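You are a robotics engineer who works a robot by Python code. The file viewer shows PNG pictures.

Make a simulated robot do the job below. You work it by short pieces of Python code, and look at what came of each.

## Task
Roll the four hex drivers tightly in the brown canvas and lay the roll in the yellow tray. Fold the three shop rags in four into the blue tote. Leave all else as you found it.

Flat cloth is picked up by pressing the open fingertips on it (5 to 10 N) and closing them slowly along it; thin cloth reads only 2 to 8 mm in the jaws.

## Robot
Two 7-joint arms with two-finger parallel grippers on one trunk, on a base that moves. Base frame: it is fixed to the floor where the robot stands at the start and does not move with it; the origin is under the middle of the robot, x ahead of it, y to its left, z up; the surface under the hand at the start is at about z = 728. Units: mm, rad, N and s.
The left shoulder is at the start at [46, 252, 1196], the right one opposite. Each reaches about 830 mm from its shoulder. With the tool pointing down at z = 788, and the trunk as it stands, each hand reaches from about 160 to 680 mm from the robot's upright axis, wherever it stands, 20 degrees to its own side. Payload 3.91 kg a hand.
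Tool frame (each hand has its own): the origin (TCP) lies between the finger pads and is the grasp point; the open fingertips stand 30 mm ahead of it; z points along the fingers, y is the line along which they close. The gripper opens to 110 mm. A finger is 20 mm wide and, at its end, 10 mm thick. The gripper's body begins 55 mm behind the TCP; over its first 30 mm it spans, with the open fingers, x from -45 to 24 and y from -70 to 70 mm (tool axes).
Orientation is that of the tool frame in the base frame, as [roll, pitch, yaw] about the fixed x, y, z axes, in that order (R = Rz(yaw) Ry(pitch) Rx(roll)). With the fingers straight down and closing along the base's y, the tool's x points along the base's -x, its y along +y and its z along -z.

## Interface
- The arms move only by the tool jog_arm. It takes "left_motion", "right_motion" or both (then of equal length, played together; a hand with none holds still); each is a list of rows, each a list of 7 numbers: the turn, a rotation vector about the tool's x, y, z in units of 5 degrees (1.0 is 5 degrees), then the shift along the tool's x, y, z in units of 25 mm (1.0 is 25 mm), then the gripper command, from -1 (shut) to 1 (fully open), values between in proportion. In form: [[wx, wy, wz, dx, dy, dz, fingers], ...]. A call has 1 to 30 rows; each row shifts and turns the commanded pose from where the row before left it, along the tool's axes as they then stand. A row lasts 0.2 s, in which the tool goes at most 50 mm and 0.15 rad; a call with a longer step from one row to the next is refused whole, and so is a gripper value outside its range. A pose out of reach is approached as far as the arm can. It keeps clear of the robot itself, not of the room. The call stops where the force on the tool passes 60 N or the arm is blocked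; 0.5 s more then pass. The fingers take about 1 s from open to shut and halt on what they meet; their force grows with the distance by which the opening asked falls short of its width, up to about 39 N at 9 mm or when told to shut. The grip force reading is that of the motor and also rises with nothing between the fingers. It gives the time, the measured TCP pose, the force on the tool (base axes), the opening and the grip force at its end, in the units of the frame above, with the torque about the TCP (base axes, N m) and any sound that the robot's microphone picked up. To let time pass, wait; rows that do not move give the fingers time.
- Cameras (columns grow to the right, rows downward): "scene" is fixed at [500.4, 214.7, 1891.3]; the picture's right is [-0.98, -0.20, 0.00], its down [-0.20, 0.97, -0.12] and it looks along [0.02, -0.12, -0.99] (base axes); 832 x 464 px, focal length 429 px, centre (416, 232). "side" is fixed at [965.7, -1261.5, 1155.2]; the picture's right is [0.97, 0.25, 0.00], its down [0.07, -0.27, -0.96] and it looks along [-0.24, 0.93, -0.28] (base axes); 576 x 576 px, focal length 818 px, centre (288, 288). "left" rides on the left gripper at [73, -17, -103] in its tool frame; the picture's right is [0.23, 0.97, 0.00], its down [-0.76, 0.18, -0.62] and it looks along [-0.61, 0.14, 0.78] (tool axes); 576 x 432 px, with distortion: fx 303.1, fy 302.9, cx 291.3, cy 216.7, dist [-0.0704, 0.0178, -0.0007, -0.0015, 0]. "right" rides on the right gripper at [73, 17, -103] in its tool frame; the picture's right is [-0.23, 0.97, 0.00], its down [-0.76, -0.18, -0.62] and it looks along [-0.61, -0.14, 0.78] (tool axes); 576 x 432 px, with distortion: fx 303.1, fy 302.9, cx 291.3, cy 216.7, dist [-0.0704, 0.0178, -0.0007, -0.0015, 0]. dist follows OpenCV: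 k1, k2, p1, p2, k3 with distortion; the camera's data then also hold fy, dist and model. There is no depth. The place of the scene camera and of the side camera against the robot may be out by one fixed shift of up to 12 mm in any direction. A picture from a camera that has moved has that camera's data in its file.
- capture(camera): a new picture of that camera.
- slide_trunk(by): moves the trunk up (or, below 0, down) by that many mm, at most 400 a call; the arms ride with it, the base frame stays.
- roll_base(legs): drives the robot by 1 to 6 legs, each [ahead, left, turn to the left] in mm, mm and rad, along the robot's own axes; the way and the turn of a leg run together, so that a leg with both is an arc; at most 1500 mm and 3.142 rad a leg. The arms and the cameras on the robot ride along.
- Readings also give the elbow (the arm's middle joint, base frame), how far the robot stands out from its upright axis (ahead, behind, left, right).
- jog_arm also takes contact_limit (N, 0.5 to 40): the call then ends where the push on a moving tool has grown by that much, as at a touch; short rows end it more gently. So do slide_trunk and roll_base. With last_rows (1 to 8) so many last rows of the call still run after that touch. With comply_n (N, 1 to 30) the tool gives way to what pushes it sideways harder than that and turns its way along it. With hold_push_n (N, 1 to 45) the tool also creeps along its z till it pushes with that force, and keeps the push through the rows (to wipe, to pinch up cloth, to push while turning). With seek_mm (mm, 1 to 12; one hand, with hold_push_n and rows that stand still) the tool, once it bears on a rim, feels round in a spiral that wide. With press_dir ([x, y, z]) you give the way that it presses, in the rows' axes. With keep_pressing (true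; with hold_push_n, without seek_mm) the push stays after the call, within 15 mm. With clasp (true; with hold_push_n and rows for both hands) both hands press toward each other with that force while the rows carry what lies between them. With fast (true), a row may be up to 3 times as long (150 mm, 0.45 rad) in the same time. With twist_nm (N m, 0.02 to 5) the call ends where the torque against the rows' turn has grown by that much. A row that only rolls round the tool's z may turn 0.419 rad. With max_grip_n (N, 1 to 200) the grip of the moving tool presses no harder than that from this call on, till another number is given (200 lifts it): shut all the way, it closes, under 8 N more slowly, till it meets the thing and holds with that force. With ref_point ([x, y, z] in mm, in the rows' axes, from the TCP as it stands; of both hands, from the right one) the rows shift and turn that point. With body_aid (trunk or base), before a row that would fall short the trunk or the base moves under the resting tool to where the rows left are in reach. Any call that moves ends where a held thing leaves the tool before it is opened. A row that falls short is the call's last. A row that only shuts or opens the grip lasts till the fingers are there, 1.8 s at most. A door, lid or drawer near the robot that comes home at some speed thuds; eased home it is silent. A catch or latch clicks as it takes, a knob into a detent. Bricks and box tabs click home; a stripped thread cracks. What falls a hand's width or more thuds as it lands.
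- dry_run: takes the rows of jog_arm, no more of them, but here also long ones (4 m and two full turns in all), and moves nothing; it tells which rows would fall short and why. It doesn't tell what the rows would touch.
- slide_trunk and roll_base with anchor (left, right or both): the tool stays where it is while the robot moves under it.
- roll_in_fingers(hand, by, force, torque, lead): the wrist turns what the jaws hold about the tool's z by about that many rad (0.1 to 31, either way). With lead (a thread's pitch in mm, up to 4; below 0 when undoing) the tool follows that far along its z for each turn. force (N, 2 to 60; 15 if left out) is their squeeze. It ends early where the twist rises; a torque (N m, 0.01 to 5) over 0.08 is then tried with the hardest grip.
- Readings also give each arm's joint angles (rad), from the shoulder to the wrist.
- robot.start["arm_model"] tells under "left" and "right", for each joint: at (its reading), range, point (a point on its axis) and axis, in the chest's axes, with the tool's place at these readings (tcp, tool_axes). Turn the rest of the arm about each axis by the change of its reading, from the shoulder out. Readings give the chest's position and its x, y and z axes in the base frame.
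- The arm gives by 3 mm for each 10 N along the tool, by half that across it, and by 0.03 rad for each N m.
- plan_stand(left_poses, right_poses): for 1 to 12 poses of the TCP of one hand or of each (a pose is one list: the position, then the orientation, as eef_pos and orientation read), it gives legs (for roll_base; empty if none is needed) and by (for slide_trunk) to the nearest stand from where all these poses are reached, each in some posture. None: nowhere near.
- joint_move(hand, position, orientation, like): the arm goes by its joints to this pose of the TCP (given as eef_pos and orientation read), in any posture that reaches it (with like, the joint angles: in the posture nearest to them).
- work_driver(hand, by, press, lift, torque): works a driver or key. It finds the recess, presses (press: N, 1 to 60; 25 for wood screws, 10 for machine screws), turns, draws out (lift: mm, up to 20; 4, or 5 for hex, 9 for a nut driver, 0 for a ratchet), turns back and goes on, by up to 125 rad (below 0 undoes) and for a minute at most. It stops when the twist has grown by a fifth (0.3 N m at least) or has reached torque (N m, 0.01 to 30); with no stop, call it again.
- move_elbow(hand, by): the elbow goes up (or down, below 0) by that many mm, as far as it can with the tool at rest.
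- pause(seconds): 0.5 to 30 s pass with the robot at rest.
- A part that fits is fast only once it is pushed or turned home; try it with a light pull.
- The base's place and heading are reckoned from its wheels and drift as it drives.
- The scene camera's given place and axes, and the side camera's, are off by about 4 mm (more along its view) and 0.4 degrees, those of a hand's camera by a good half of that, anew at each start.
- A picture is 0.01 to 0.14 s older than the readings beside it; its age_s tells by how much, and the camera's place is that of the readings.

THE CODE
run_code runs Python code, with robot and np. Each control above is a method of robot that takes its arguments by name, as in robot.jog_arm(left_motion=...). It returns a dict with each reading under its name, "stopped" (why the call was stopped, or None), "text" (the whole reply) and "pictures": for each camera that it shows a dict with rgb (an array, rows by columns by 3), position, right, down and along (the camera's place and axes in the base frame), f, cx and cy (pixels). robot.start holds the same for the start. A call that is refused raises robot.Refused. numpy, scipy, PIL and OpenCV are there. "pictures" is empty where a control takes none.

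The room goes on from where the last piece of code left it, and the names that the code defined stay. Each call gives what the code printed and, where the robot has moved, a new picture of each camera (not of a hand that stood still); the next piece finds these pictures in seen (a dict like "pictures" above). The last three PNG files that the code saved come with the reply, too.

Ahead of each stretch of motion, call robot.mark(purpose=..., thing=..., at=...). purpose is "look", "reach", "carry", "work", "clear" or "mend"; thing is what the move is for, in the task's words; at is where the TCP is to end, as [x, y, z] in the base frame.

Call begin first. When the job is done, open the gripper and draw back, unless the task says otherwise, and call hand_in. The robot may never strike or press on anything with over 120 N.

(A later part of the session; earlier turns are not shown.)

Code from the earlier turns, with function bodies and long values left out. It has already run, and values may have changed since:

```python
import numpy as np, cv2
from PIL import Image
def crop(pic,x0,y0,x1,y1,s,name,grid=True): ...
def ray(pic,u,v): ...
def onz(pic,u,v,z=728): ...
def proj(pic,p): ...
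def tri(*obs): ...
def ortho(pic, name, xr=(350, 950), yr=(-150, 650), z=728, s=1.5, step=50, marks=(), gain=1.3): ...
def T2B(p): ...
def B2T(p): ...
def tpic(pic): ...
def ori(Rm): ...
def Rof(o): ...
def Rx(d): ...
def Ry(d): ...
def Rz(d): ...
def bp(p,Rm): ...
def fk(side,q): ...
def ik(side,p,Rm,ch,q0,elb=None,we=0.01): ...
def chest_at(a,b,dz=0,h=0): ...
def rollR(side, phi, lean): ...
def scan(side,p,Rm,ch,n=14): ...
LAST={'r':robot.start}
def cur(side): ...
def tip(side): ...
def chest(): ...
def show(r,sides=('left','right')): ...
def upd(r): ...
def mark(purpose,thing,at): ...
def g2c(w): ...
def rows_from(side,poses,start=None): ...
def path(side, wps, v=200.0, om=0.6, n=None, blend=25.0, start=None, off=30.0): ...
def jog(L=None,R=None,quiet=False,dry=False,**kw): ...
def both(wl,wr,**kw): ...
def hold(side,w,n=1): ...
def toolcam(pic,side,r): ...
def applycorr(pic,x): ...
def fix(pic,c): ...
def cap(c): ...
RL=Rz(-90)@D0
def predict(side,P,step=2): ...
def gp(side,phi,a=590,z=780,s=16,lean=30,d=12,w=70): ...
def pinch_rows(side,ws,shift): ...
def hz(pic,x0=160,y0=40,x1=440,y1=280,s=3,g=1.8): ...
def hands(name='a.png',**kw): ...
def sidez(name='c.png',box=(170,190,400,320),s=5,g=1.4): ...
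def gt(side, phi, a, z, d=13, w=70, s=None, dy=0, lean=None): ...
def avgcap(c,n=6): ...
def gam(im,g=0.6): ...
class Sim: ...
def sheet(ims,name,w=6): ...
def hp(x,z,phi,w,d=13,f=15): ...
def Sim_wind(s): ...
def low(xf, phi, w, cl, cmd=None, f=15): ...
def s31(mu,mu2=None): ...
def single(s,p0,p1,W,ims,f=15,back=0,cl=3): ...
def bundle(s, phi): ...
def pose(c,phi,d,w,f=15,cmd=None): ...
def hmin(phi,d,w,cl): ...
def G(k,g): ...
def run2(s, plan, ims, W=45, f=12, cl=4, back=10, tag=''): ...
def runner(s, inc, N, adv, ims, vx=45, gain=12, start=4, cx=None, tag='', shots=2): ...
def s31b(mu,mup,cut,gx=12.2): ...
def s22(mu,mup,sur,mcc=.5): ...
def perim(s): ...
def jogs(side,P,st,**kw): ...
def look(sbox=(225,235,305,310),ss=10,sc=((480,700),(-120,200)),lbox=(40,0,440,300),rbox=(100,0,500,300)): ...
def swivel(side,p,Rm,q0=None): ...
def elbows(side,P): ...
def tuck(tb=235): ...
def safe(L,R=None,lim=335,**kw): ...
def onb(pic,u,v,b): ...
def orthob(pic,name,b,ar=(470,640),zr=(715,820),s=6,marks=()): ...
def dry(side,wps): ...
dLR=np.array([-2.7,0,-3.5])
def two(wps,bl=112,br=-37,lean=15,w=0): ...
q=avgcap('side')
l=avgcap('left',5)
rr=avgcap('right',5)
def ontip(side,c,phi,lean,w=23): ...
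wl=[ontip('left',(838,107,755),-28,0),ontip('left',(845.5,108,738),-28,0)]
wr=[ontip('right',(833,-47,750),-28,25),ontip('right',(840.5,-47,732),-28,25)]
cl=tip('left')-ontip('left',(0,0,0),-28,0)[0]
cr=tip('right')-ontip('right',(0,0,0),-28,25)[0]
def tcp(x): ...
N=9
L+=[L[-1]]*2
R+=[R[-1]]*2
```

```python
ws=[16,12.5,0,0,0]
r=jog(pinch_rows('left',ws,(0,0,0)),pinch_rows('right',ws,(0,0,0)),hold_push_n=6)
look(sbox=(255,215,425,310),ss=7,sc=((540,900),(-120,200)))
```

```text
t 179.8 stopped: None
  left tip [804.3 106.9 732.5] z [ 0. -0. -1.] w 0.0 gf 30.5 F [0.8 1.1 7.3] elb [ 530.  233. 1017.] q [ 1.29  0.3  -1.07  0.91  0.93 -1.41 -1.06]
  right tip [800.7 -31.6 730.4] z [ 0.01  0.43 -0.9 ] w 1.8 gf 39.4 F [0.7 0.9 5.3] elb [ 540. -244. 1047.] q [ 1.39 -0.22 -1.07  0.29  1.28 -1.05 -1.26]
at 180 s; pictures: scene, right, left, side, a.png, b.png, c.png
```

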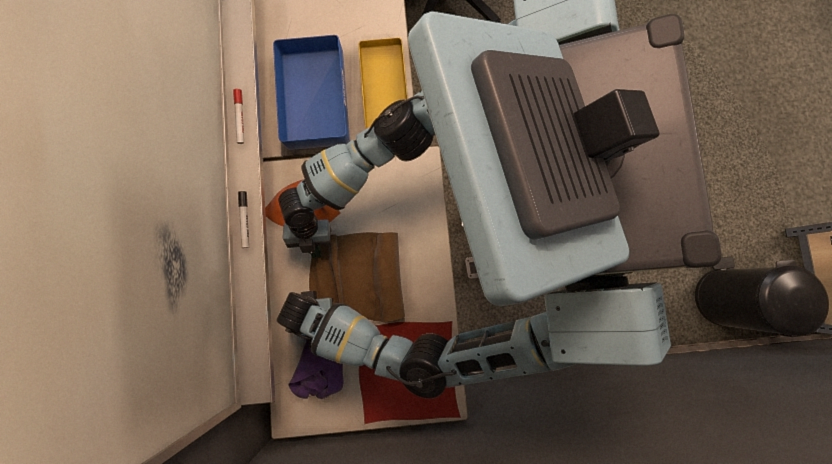

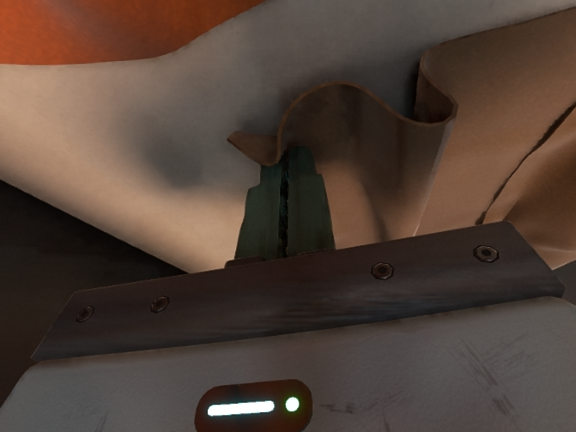

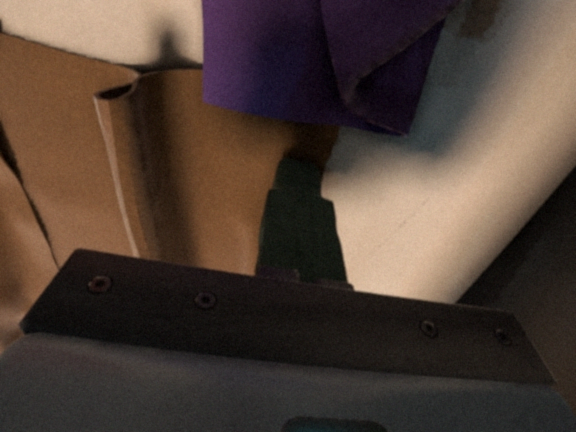

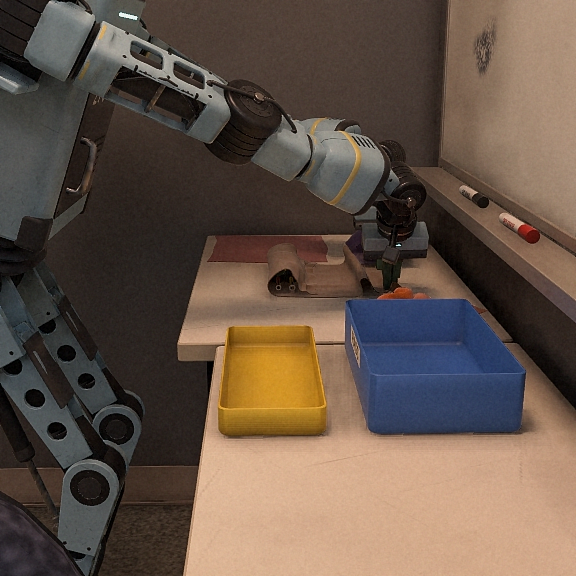

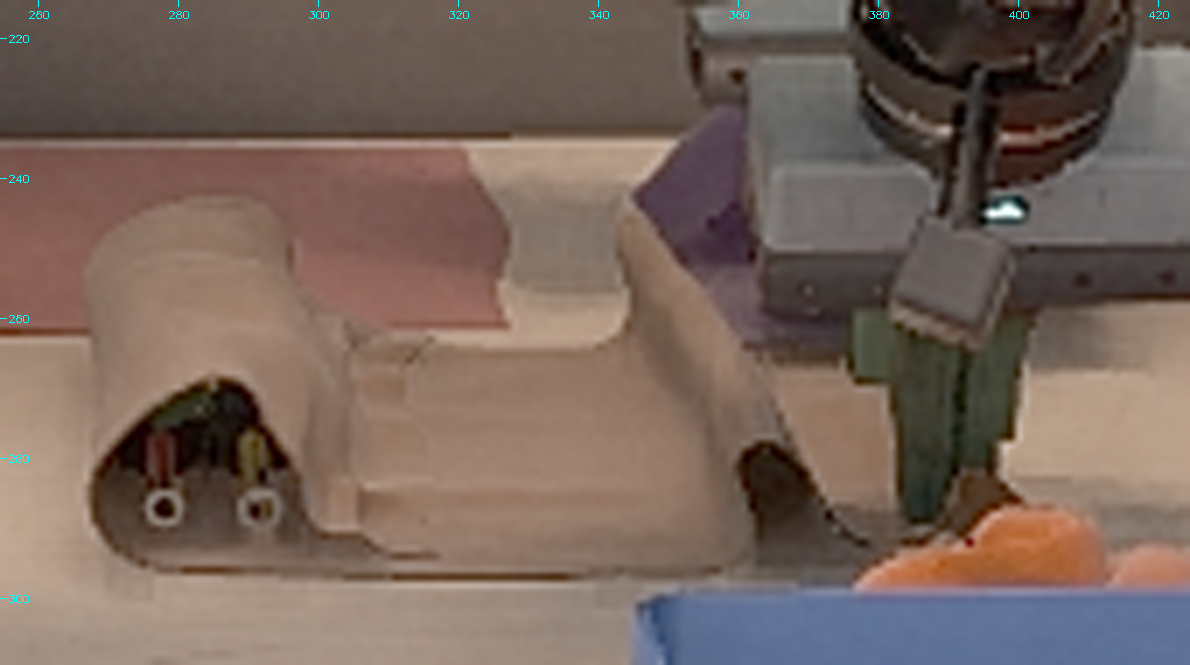

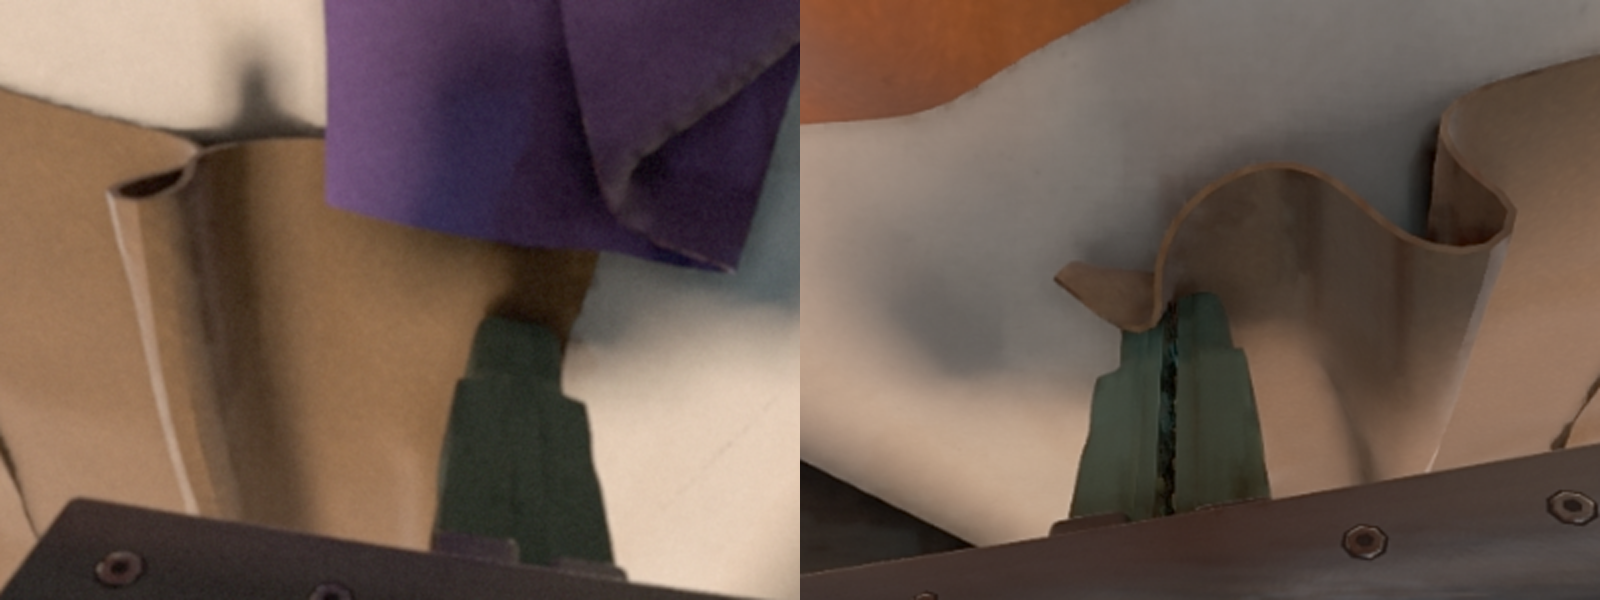

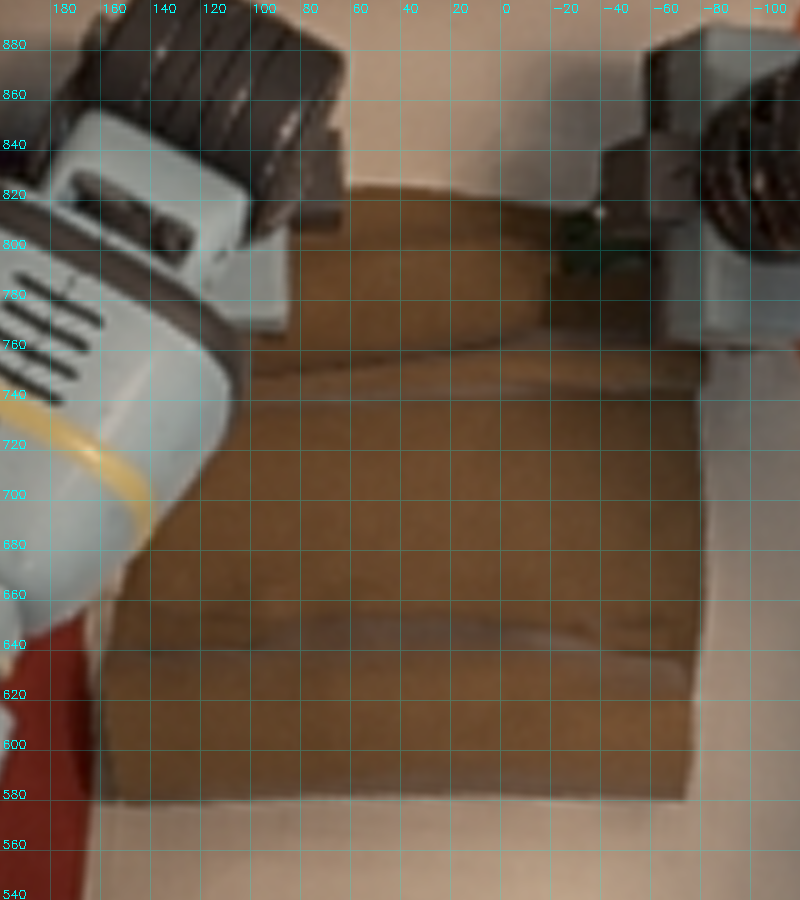

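```python
mark('mend','brown canvas',(793,104,733))
r=jog(path('left',[((802,106,738),RL,6),((793,104,738),RL,26),((793,104,734.5),RL,26)],n=4,blend=0),quiet=True)
r=jog(hold('left',26,4),hold_push_n=7,quiet=True)
r=jog(pinch_rows('left',[22,18,14,0,0,0],(0,0,0)),hold_push_n=7)
l=avgcap('left',4);Image.fromarray(cv2.resize(gam(l['rgb'][0:300,40:440],.6),None,fx=2.5,fy=2.5,interpolation=cv2.INTER_CUBIC)).save('a.png')
```

```text
t 184.4 stopped: None
  left tip [793.2 104.5 732.5] z [-0.  0. -1.] w 1.8 gf 39.0 F [1.  1.3 7. ] elb [ 524.  241. 1012.] q [ 1.27  0.32 -1.07  0.99  0.92 -1.44 -1.02]
at 184 s; pictures: scene, left, side, a.png
```

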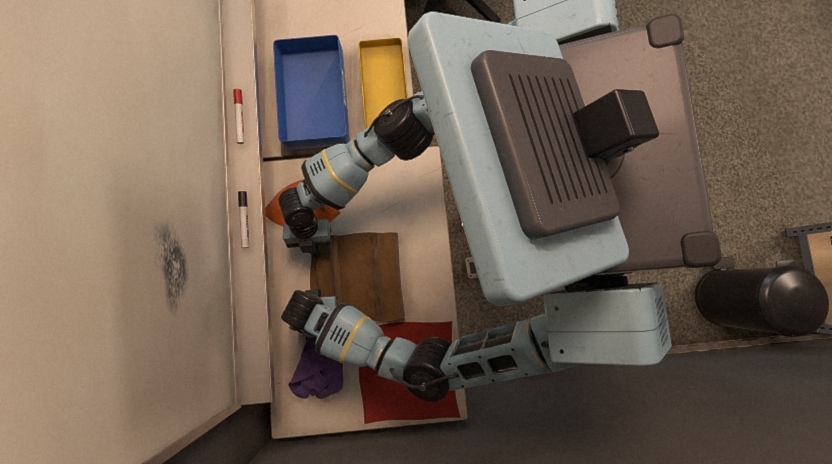

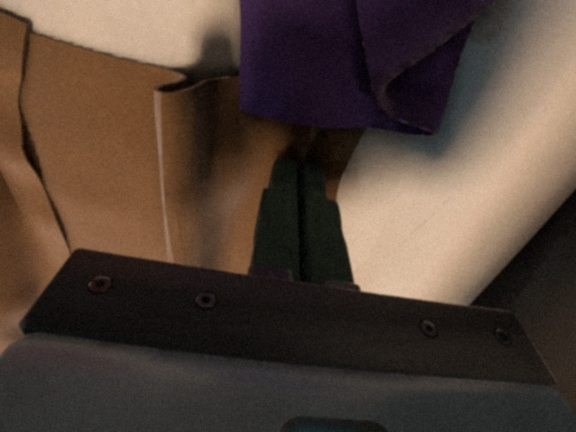

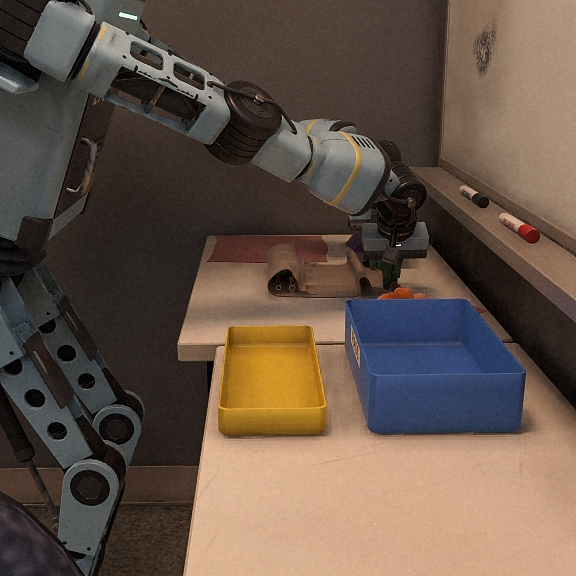

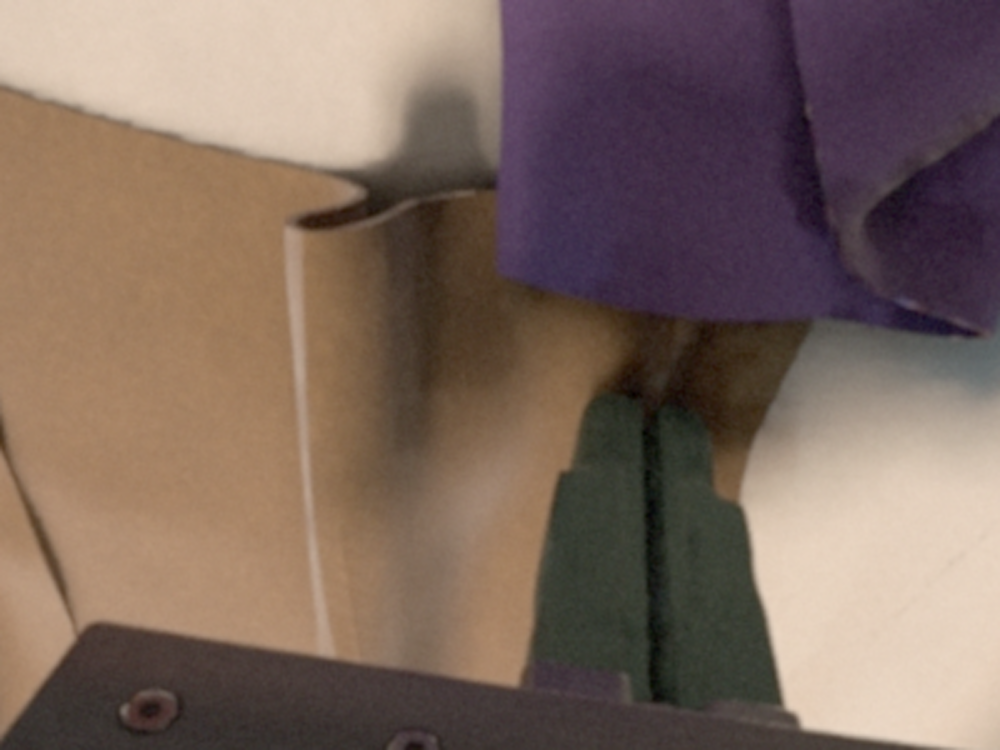

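```python
for a,z,phi,lean in ((620,860,0,0),(620,860,-15,0),(520,850,0,0),(520,850,-15,0),(520,850,0,-15),(490,820,0,0),(490,820,0,-15),(490,820,0,15),(475,780,0,0),(475,745,0,0)):
    Rm=rollR('left',phi,lean);print(a,z,phi,lean);swivel('left',np.array([a,104,z])-30*Rm[:,2],Rm)
```

```text
620 860 0 0
   [ 0.94  0.59 -0.73  2.05  0.9  -1.98 -0.61] 3.2 [435. 329. 970.] [ 619.  106. 1078.]
   [ 0.94  0.59 -0.74  2.05  0.9  -1.98 -0.6 ] 2.8 [435. 330. 971.] [ 619.  106. 1078.]
   [ 0.94  0.59 -0.74  2.05  0.91 -1.98 -0.6 ] 2.5 [436. 330. 971.] [ 619.  106. 1079.]
   [ 0.94  0.6  -0.74  2.05  0.91 -1.98 -0.6 ] 2.2 [436. 331. 972.] [ 618.  106. 1079.]
620 860 -15 0
   [ 0.66  0.47 -0.52  2.24  0.47 -1.98 -0.81] 3.5 [375. 296. 915.] [ 562.  106. 1070.]
   [ 0.67  0.48 -0.54  2.24  0.49 -1.98 -0.79] 2.0 [378. 300. 919.] [ 562.  105. 1071.]
   [ 0.69  0.49 -0.55  2.24  0.5  -1.98 -0.77] 0.8 [381. 304. 922.] [ 562.  105. 1072.]
   [ 0.74  0.57 -0.63  2.24  0.57 -1.93 -0.69] 1.0 [391. 324. 938.] [ 562.  105. 1072.]
520 850 0 0
   [ 0.76  0.71 -0.78  2.37  0.88 -1.98 -0.41] 2.7 [384. 361. 961.] [ 520.  105. 1068.]
   [ 0.76  0.71 -0.78  2.37  0.88 -1.98 -0.41] 2.3 [384. 361. 962.] [ 520.  105. 1069.]
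   [ 0.77  0.71 -0.79  2.37  0.89 -1.98 -0.4 ] 1.9 [384. 362. 963.] [ 519.  105. 1069.]
   [ 0.77  0.71 -0.79  2.37  0.89 -1.98 -0.4 ] 1.6 [385. 362. 963.] [ 519.  105. 1069.]
520 850 -15 0
   [ 0.51  0.61 -0.65  2.48  0.46 -1.98 -0.6 ] 10.7 [325. 335. 921.] [ 474.  102. 1057.]
   [ 0.53  0.62 -0.67  2.48  0.47 -1.98 -0.58] 10.4 [331. 339. 924.] [ 475.  101. 1058.]
   [ 0.55  0.63 -0.69  2.48  0.48 -1.98 -0.56] 10.2 [335. 342. 927.] [ 475.  100. 1059.]
   [ 0.59  0.67 -0.74  2.48  0.52 -1.96 -0.51] 10.2 [344. 351. 937.] [ 475.  100. 1059.]
520 850 0 -15
   [ 1.23  0.7  -1.34  2.3   1.   -1.98 -0.08] 3.3 [ 472.  352. 1028.] [ 520.   49. 1061.]
   [ 1.23  0.7  -1.34  2.3   1.   -1.98 -0.08] 3.5 [ 471.  353. 1028.] [ 520.   50. 1061.]
   [ 1.22  0.7  -1.34  2.31  1.   -1.98 -0.08] 3.8 [ 471.  353. 1027.] [ 520.   51. 1061.]
   [ 1.22  0.71 -1.33  2.31  1.   -1.98 -0.09] 4.1 [ 470.  354. 1027.] [ 520.   51. 1061.]
490 820 0 0
   [ 0.57  0.67 -0.73  2.41  0.72 -1.98 -0.48] 2.1 [338. 353. 936.] [ 490.  104. 1039.]
   [ 0.57  0.68 -0.73  2.41  0.72 -1.98 -0.48] 1.4 [339. 354. 937.] [ 490.  104. 1039.]
   [ 0.58  0.68 -0.74  2.41  0.72 -1.98 -0.47] 0.7 [341. 354. 938.] [ 490.  104. 1040.]
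   [ 0.58  0.68 -0.74  2.41  0.73 -1.98 -0.46] 0.1 [342. 355. 939.] [ 490.  104. 1040.]
490 820 0 -15
   [ 1.1   0.7  -1.36  2.34  0.87 -1.98 -0.07] 3.0 [ 448.  353. 1002.] [ 490.   49. 1031.]
   [ 1.1   0.7  -1.36  2.34  0.87 -1.98 -0.07] 3.1 [ 447.  354. 1002.] [ 490.   49. 1031.]
   [ 1.09  0.71 -1.35  2.34  0.87 -1.98 -0.07] 3.4 [ 446.  354. 1001.] [ 490.   50. 1031.]
   [ 1.09  0.71 -1.35  2.34  0.87 -1.98 -0.08] 3.7 [ 445.  355. 1001.] [ 490.   51. 1031.]
490 820 0 15
   [ 0.24  0.44 -0.23  2.41  0.72 -1.98 -0.89] 1.3 [252. 296. 892.] [ 491.  160. 1032.]
   [ 0.25  0.45 -0.24  2.41  0.73 -1.98 -0.88] 1.7 [255. 299. 893.] [ 492.  160. 1033.]
   [ 0.31  0.62 -0.36  2.41  0.83 -1.84 -0.73] 1.5 [273. 346. 919.] [ 492.  160. 1033.]
   [ 0.38  0.75 -0.47  2.41  0.89 -1.73 -0.63] 1.2 [291. 378. 946.] [ 491.  160. 1033.]
475 780 0 0
   [ 0.33  0.54 -0.59  2.36  0.47 -1.98 -0.71] 1.3 [276. 317. 902.] [476. 103. 999.]
   [ 0.34  0.55 -0.6   2.36  0.49 -1.98 -0.68] 1.5 [280. 321. 905.] [ 476.  102. 1000.]
   [ 0.44  0.66 -0.73  2.36  0.58 -1.9  -0.55] 1.1 [306. 349. 926.] [ 476.  103. 1000.]
   [ 0.54  0.74 -0.84  2.36  0.64 -1.83 -0.46] 0.5 [325. 367. 944.] [ 475.  103. 1000.]
475 745 0 0
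   [ 0.2   0.41 -0.48  2.27  0.3  -1.93 -0.91] 2.1 [237. 279. 885.] [477. 102. 965.]
   [ 0.33  0.59 -0.66  2.27  0.46 -1.85 -0.68] 1.7 [275. 330. 910.] [477. 102. 965.]
   [ 0.44  0.69 -0.81  2.27  0.55 -1.77 -0.55] 1.1 [304. 357. 930.] [476. 103. 965.]
   [ 0.54  0.76 -0.92  2.28  0.6  -1.71 -0.46] 0.6 [323. 371. 947.] [475. 103. 965.]
at 184 s; pictures: none, as the robot has not moved
```

```python
s=cap('scene')
print('bin',[onz(s,u,v,0).round() for u,v in ((698,295),(725,270),(750,270))],'base corner',onz(s,712,262,200).round())
def two2(wps,w=0):
    wl=[((a,bl,z),rollR('left',phi,0),w) for a,z,phi,bl,ln,da in wps]
    wr=[(np.array([a+da,bl-136.5,z])+dLR,rollR('right',phi,ln),w) for a,z,phi,bl,ln,da in wps]
    return wl,wr
wl,wr=two2([(780,775,-5,104,24,6),(750,845,-15,105,21,4),(720,885,-20,106,18,0)])
L,R=both(wl,wr,v=150,blend=25)
predict('left',L);predict('right',R)
mark('work','brown canvas',(480,107,760))
r=jog(L,R)
sidez('a.png',(230,150,430,310),5,1.5)
```

```text
bin [array([-682.,  213.,    0.]), array([-817.,  115.,    0.]), array([-927.,  124.,    0.])] base corner [-628.   75.  200.]
left elbow b [256. 301. 334. 353. 353.] end [ 471.  353. 1027.] max err 0.0 q [ 1.19  0.69 -0.98  1.97  0.78 -1.64 -0.58]
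right elbow b [-288. -347. -373. -380. -380.] end [ 535. -380. 1015.] max err 0.0 q [ 1.31  0.19 -1.19  1.67  0.75 -1.42 -0.36]
t 186.4 stopped: None
  left tip [719.1 106.5 881.9] z [ 0.33  0.   -0.94] w 1.8 gf 39.5 F [ 0.4 -0.  -0.1] elb [ 470.  353. 1026.] q [ 1.18  0.69 -0.98  1.96  0.78 -1.64 -0.58]
  right tip [717.5 -30.7 878.5] z [ 0.32  0.3  -0.9 ] w 1.8 gf 38.6 F [-0.2  0.2  0.1] elb [ 544. -384. 1031.] q [ 1.37  0.21 -1.26  1.66  0.8  -1.38 -0.32]
at 187 s; pictures: scene, right, left, side, a.png
```

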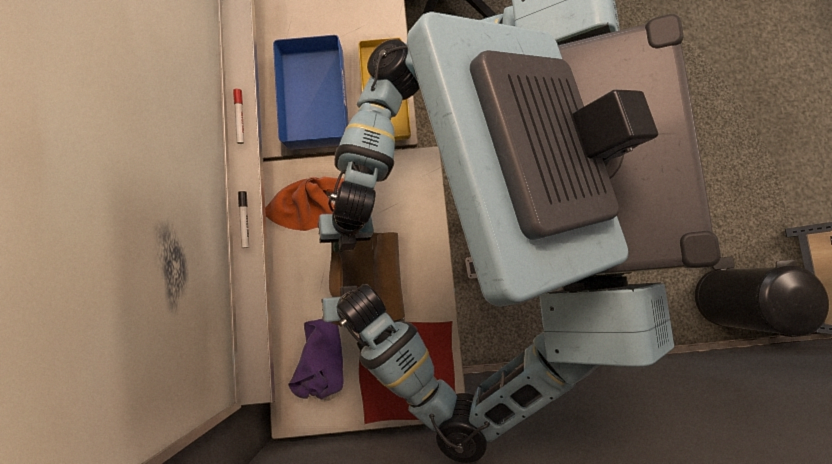

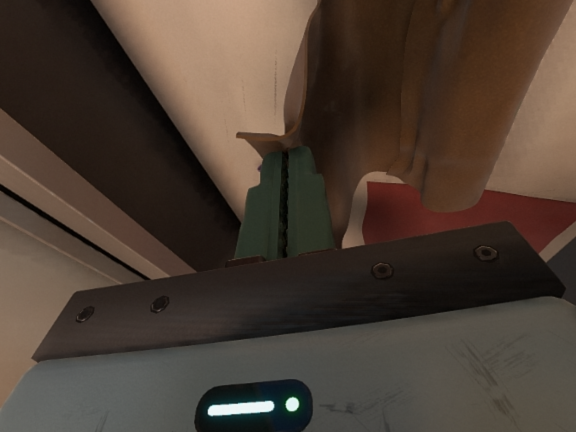

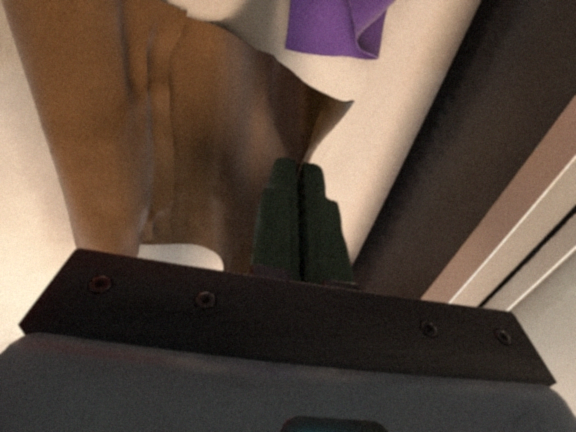

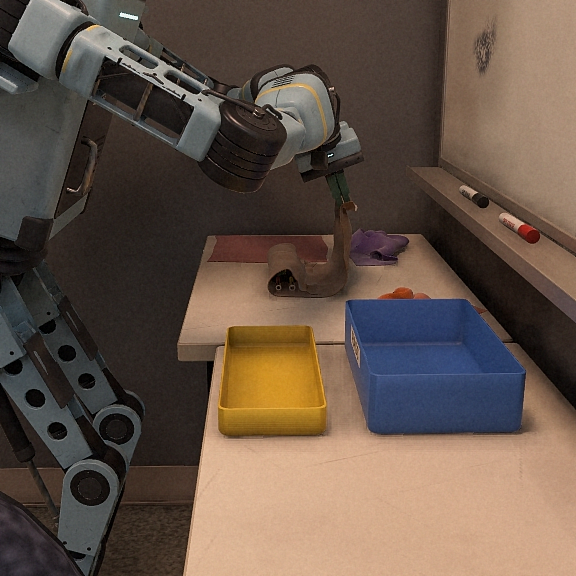

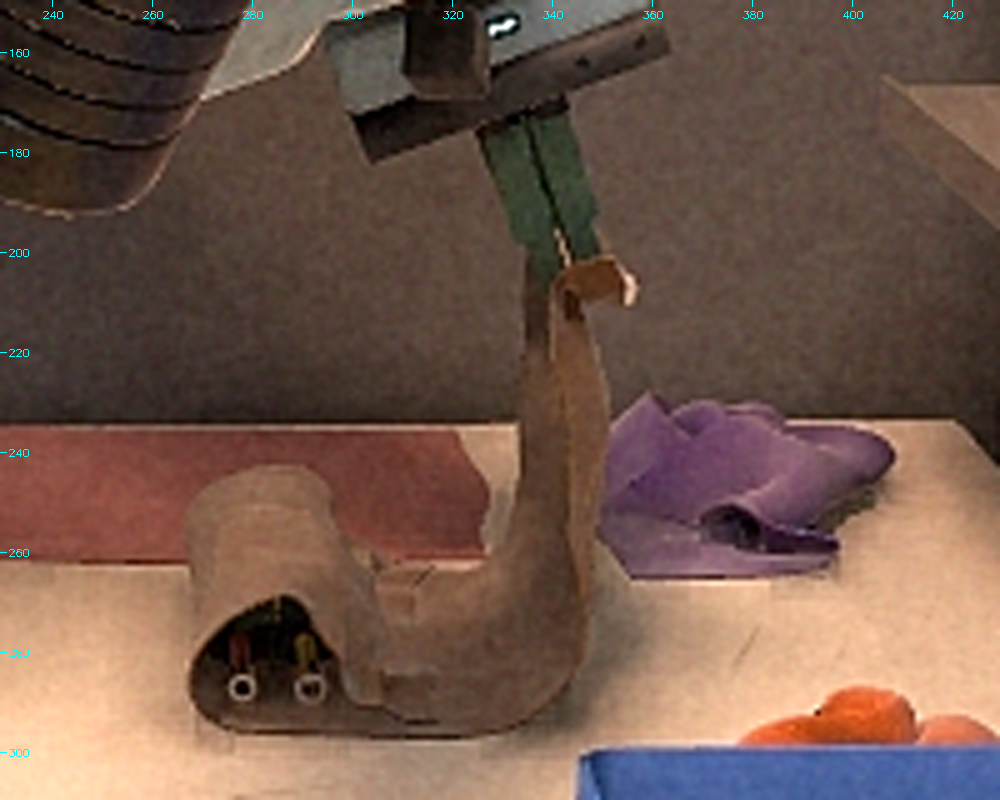

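```python
Image.fromarray(np.vstack([robot.start['pictures']['scene']['rgb'],cap('scene')['rgb']])).save('a.png')
print(LAST['r']['stands out'],robot.start.get('stands out'))
```

```text
[530.0, 280.0, 520.0, 360.0] [590.0, 280.0, 500.0, 360.0]
at 187 s; pictures: a.png
```

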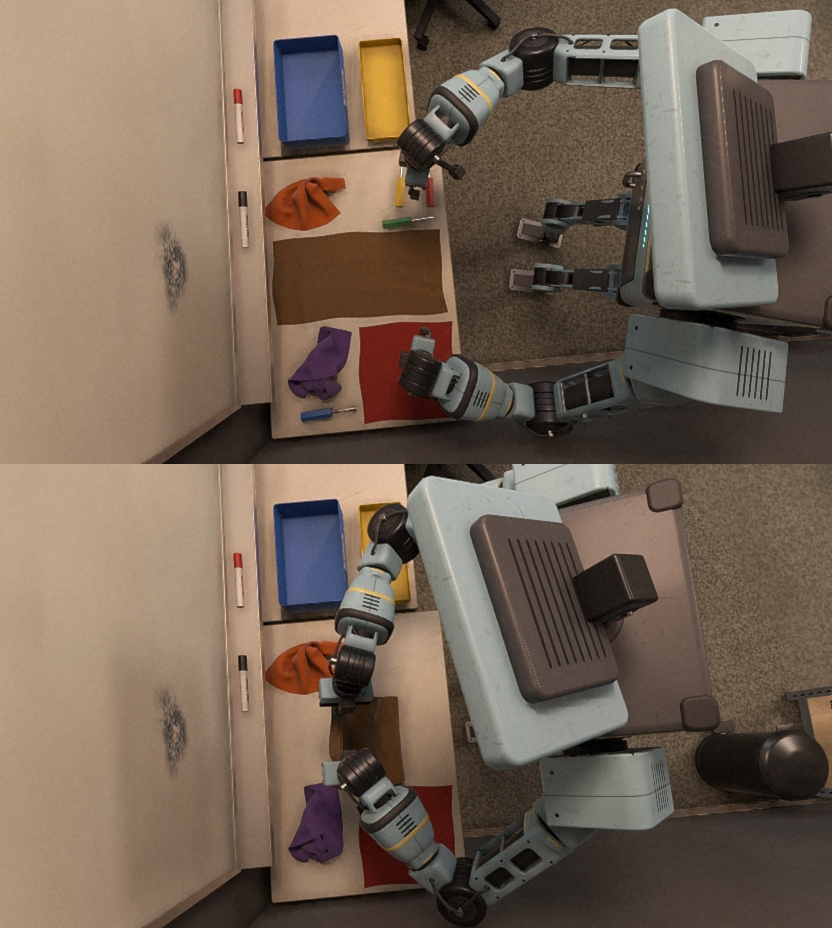

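```python
r=upd(robot.roll_base(legs=[[-100,0,0]]));show(r);print(r['robot x, y, heading'])
sidez('a.png',(200,150,400,310),5,1.5)
wl,wr=two2([(550,883,-12,107,16,0),(507,850,-6,107,15,-2),(486,805,0,107,15,-3),(488,775,0,107,15,-4)])
L,R=both(wl,wr,v=120,blend=20)
predict('left',L);predict('right',R)
```

```text
t 188.2 stopped: None
  left tip [619.2 107.1 881.9] z [ 0.34 -0.   -0.94] w 1.8 gf 39.1 F [0.4 0.8 0.1] elb [ 371.  354. 1026.] q [ 1.18  0.69 -0.99  1.97  0.78 -1.64 -0.58]
  right tip [617.8 -29.6 879.2] z [ 0.32  0.3  -0.9 ] w 1.8 gf 39.4 F [-0.1  0.7 -0.2] elb [ 446. -384. 1031.] q [ 1.37  0.21 -1.26  1.66  0.8  -1.38 -0.32]
[136.1, -55.1, 0.279]
left elbow b [357. 365. 371. 372. 367. 366.] end [320. 366. 989.] max err 0.0 q [ 0.96  0.74 -1.07  2.02  0.88 -1.65 -0.5 ]
right elbow b [-384. -385. -385. -385. -385. -384.] end [ 401. -384.  971.] max err 0.0 q [ 1.15  0.21 -1.36  1.72  0.88 -1.42 -0.19]
at 189 s; pictures: scene, right, left, side, a.png
```

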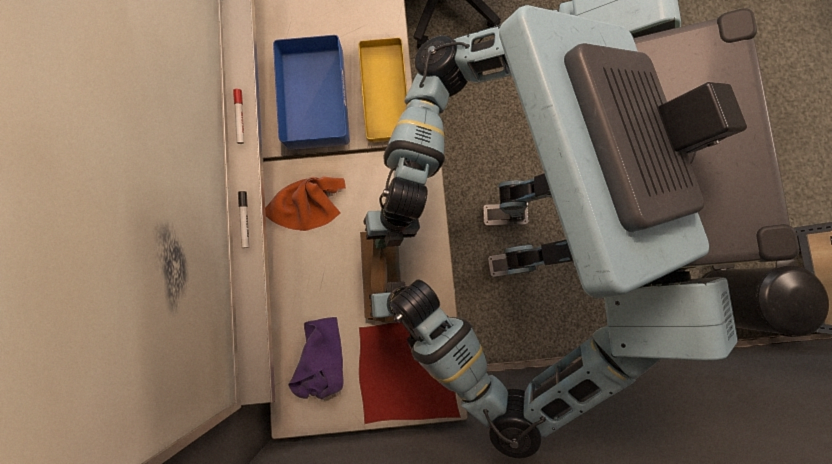

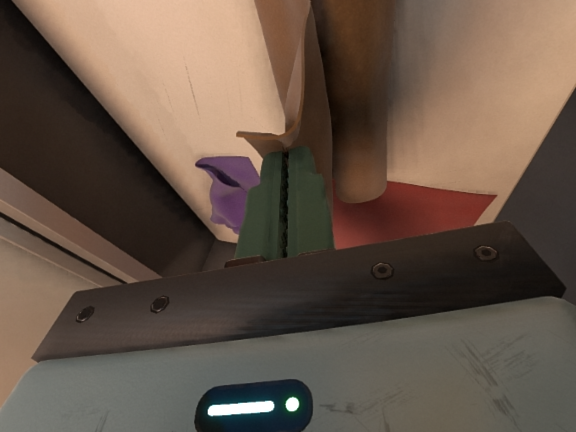

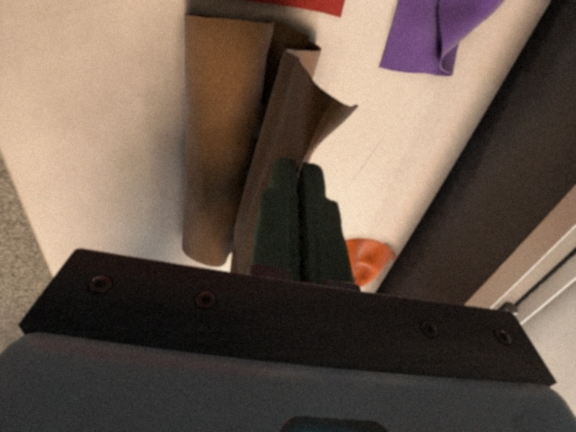

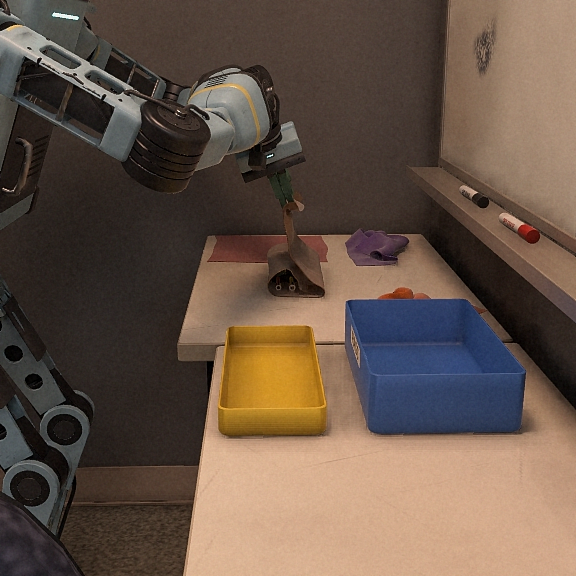

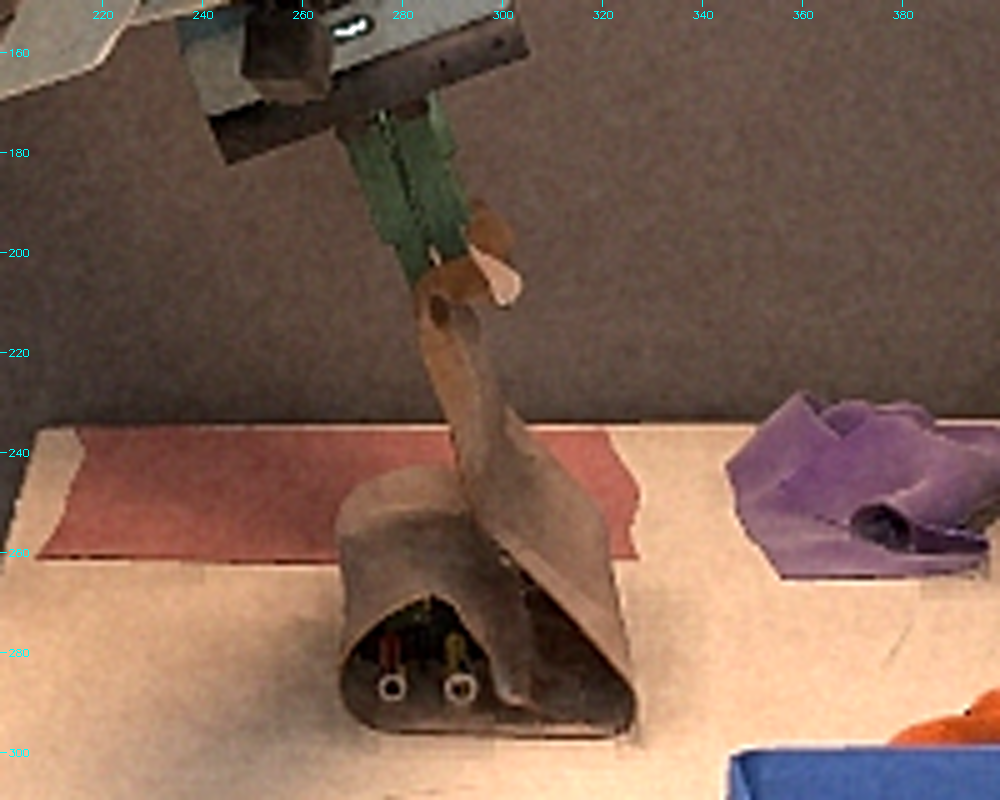

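```python
wl,wr=two2([(560,890,-8,107,16,0),(512,855,3,107,15,-2)])
L,R=both(wl,wr,v=110,blend=20)
predict('left',L)
r=jog(L,R)
q=avgcap('side');q['rgb']=gam(q['rgb']);crop(q,200,200,340,305,8,'a.png')
```

```text
left elbow b [355. 358. 358. 358. 358.] end [ 355.  358. 1014.] max err 0.0 q [ 1.11  0.71 -0.97  2.03  1.09 -1.84 -0.49]
t 190.9 stopped: None
  left tip [512.4 106.9 854.8] z [-0.06  0.   -1.  ] w 1.8 gf 39.2 F [-0.1  0.5  0. ] elb [ 360.  364. 1025.] q [ 1.16  0.73 -1.03  2.03  1.12 -1.81 -0.47]
  right tip [507.5 -29.6 850.6] z [-0.05  0.26 -0.96] w 1.8 gf 38.8 F [-0.2  0.6  0.4] elb [ 429. -376. 1003.] q [ 1.27  0.18 -1.23  1.73  1.05 -1.58 -0.2 ]
at 191 s; pictures: scene, right, left, side, a.png
```

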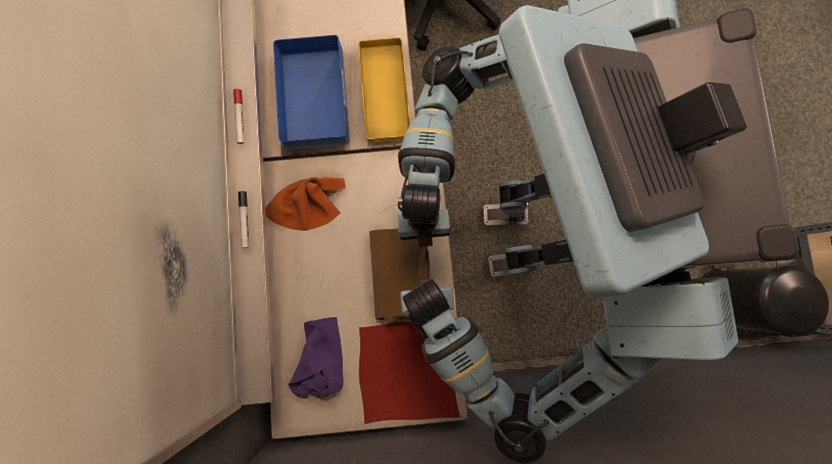

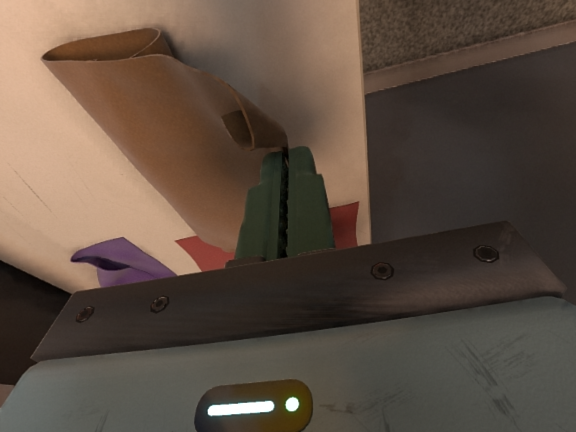

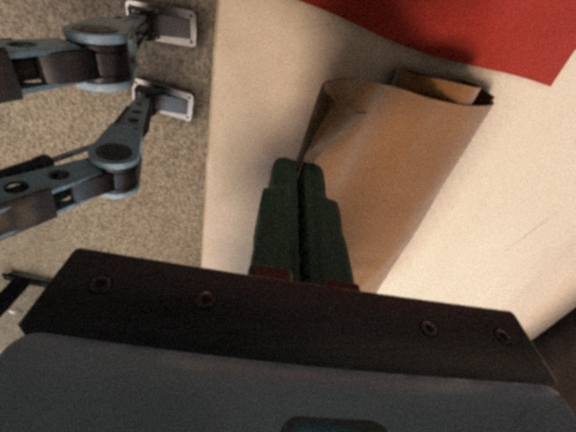

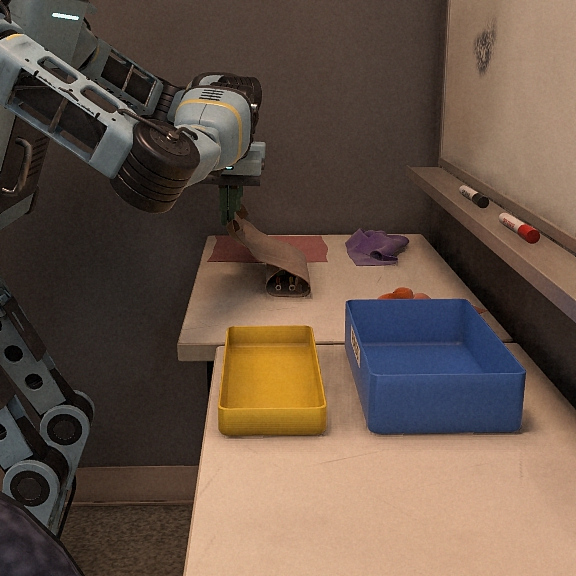

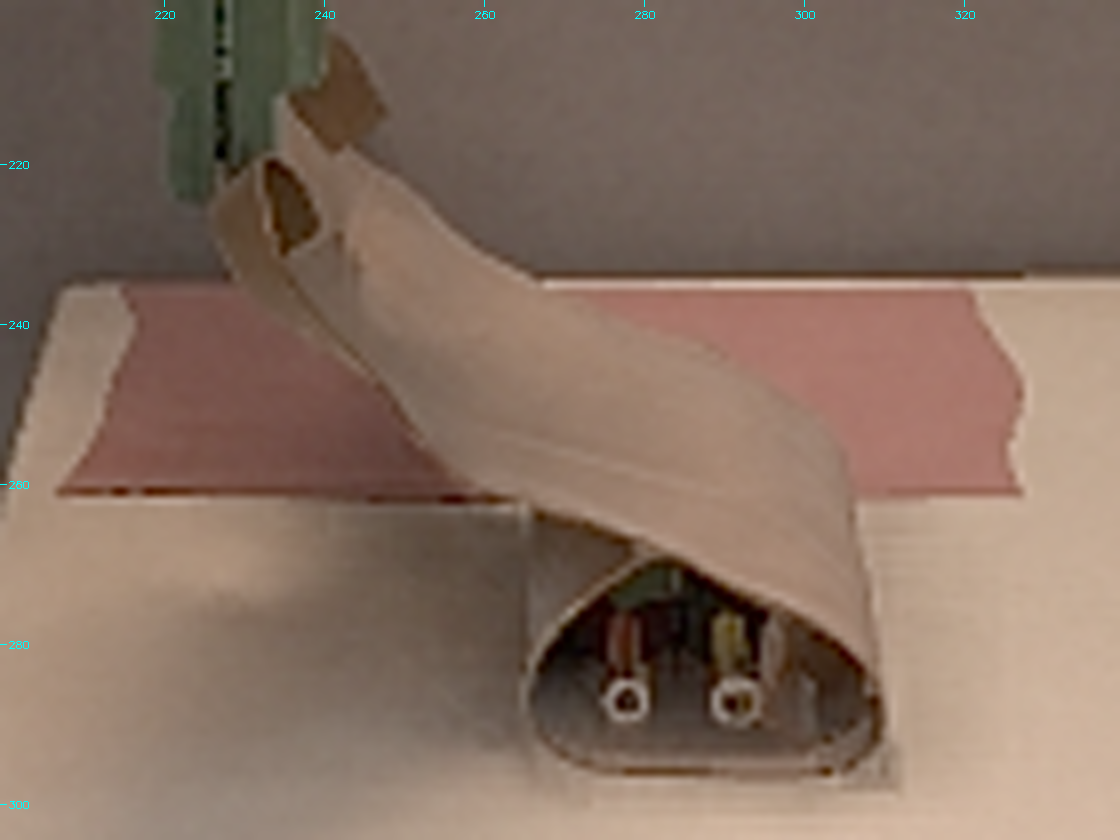

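```python
wl,wr=two2([(482,815,8,107,15,-4),(475,775,10,107,15,-5),(475,757,10,107,15,-5)])
L,R=both(wl,wr,v=90,blend=15)
predict('left',L)
r=jog(L,R)
q=avgcap('side');q['rgb']=gam(q['rgb']);crop(q,200,225,330,305,9,'a.png')
q=avgcap('scene');q['rgb']=gam(q['rgb'],0.8);ortho(q,'c.png',xr=(440,700),yr=(-120,200),z=755,s=3,step=20,gain=1)
```

```text
left elbow b [364. 365. 363. 359. 358.] end [334. 358. 992.] max err 0.0 q [ 1.01  0.71 -1.12  1.9   1.04 -1.66 -0.54]
t 193.0 stopped: None
  left tip [475.  106.8 757.4] z [-0.17  0.   -0.99] w 1.8 gf 39.1 F [ 0.2  0.5 -0.2] elb [333. 357. 991.] q [ 1.01  0.71 -1.12  1.9   1.03 -1.67 -0.54]
  right tip [467.3 -29.5 753.8] z [-0.17  0.26 -0.95] w 1.8 gf 39.2 F [-0.2  0.5  0.1] elb [ 394. -375.  961.] q [ 1.11  0.18 -1.3   1.6   1.02 -1.44 -0.28]
at 194 s; pictures: scene, right, left, side, a.png, c.png
```

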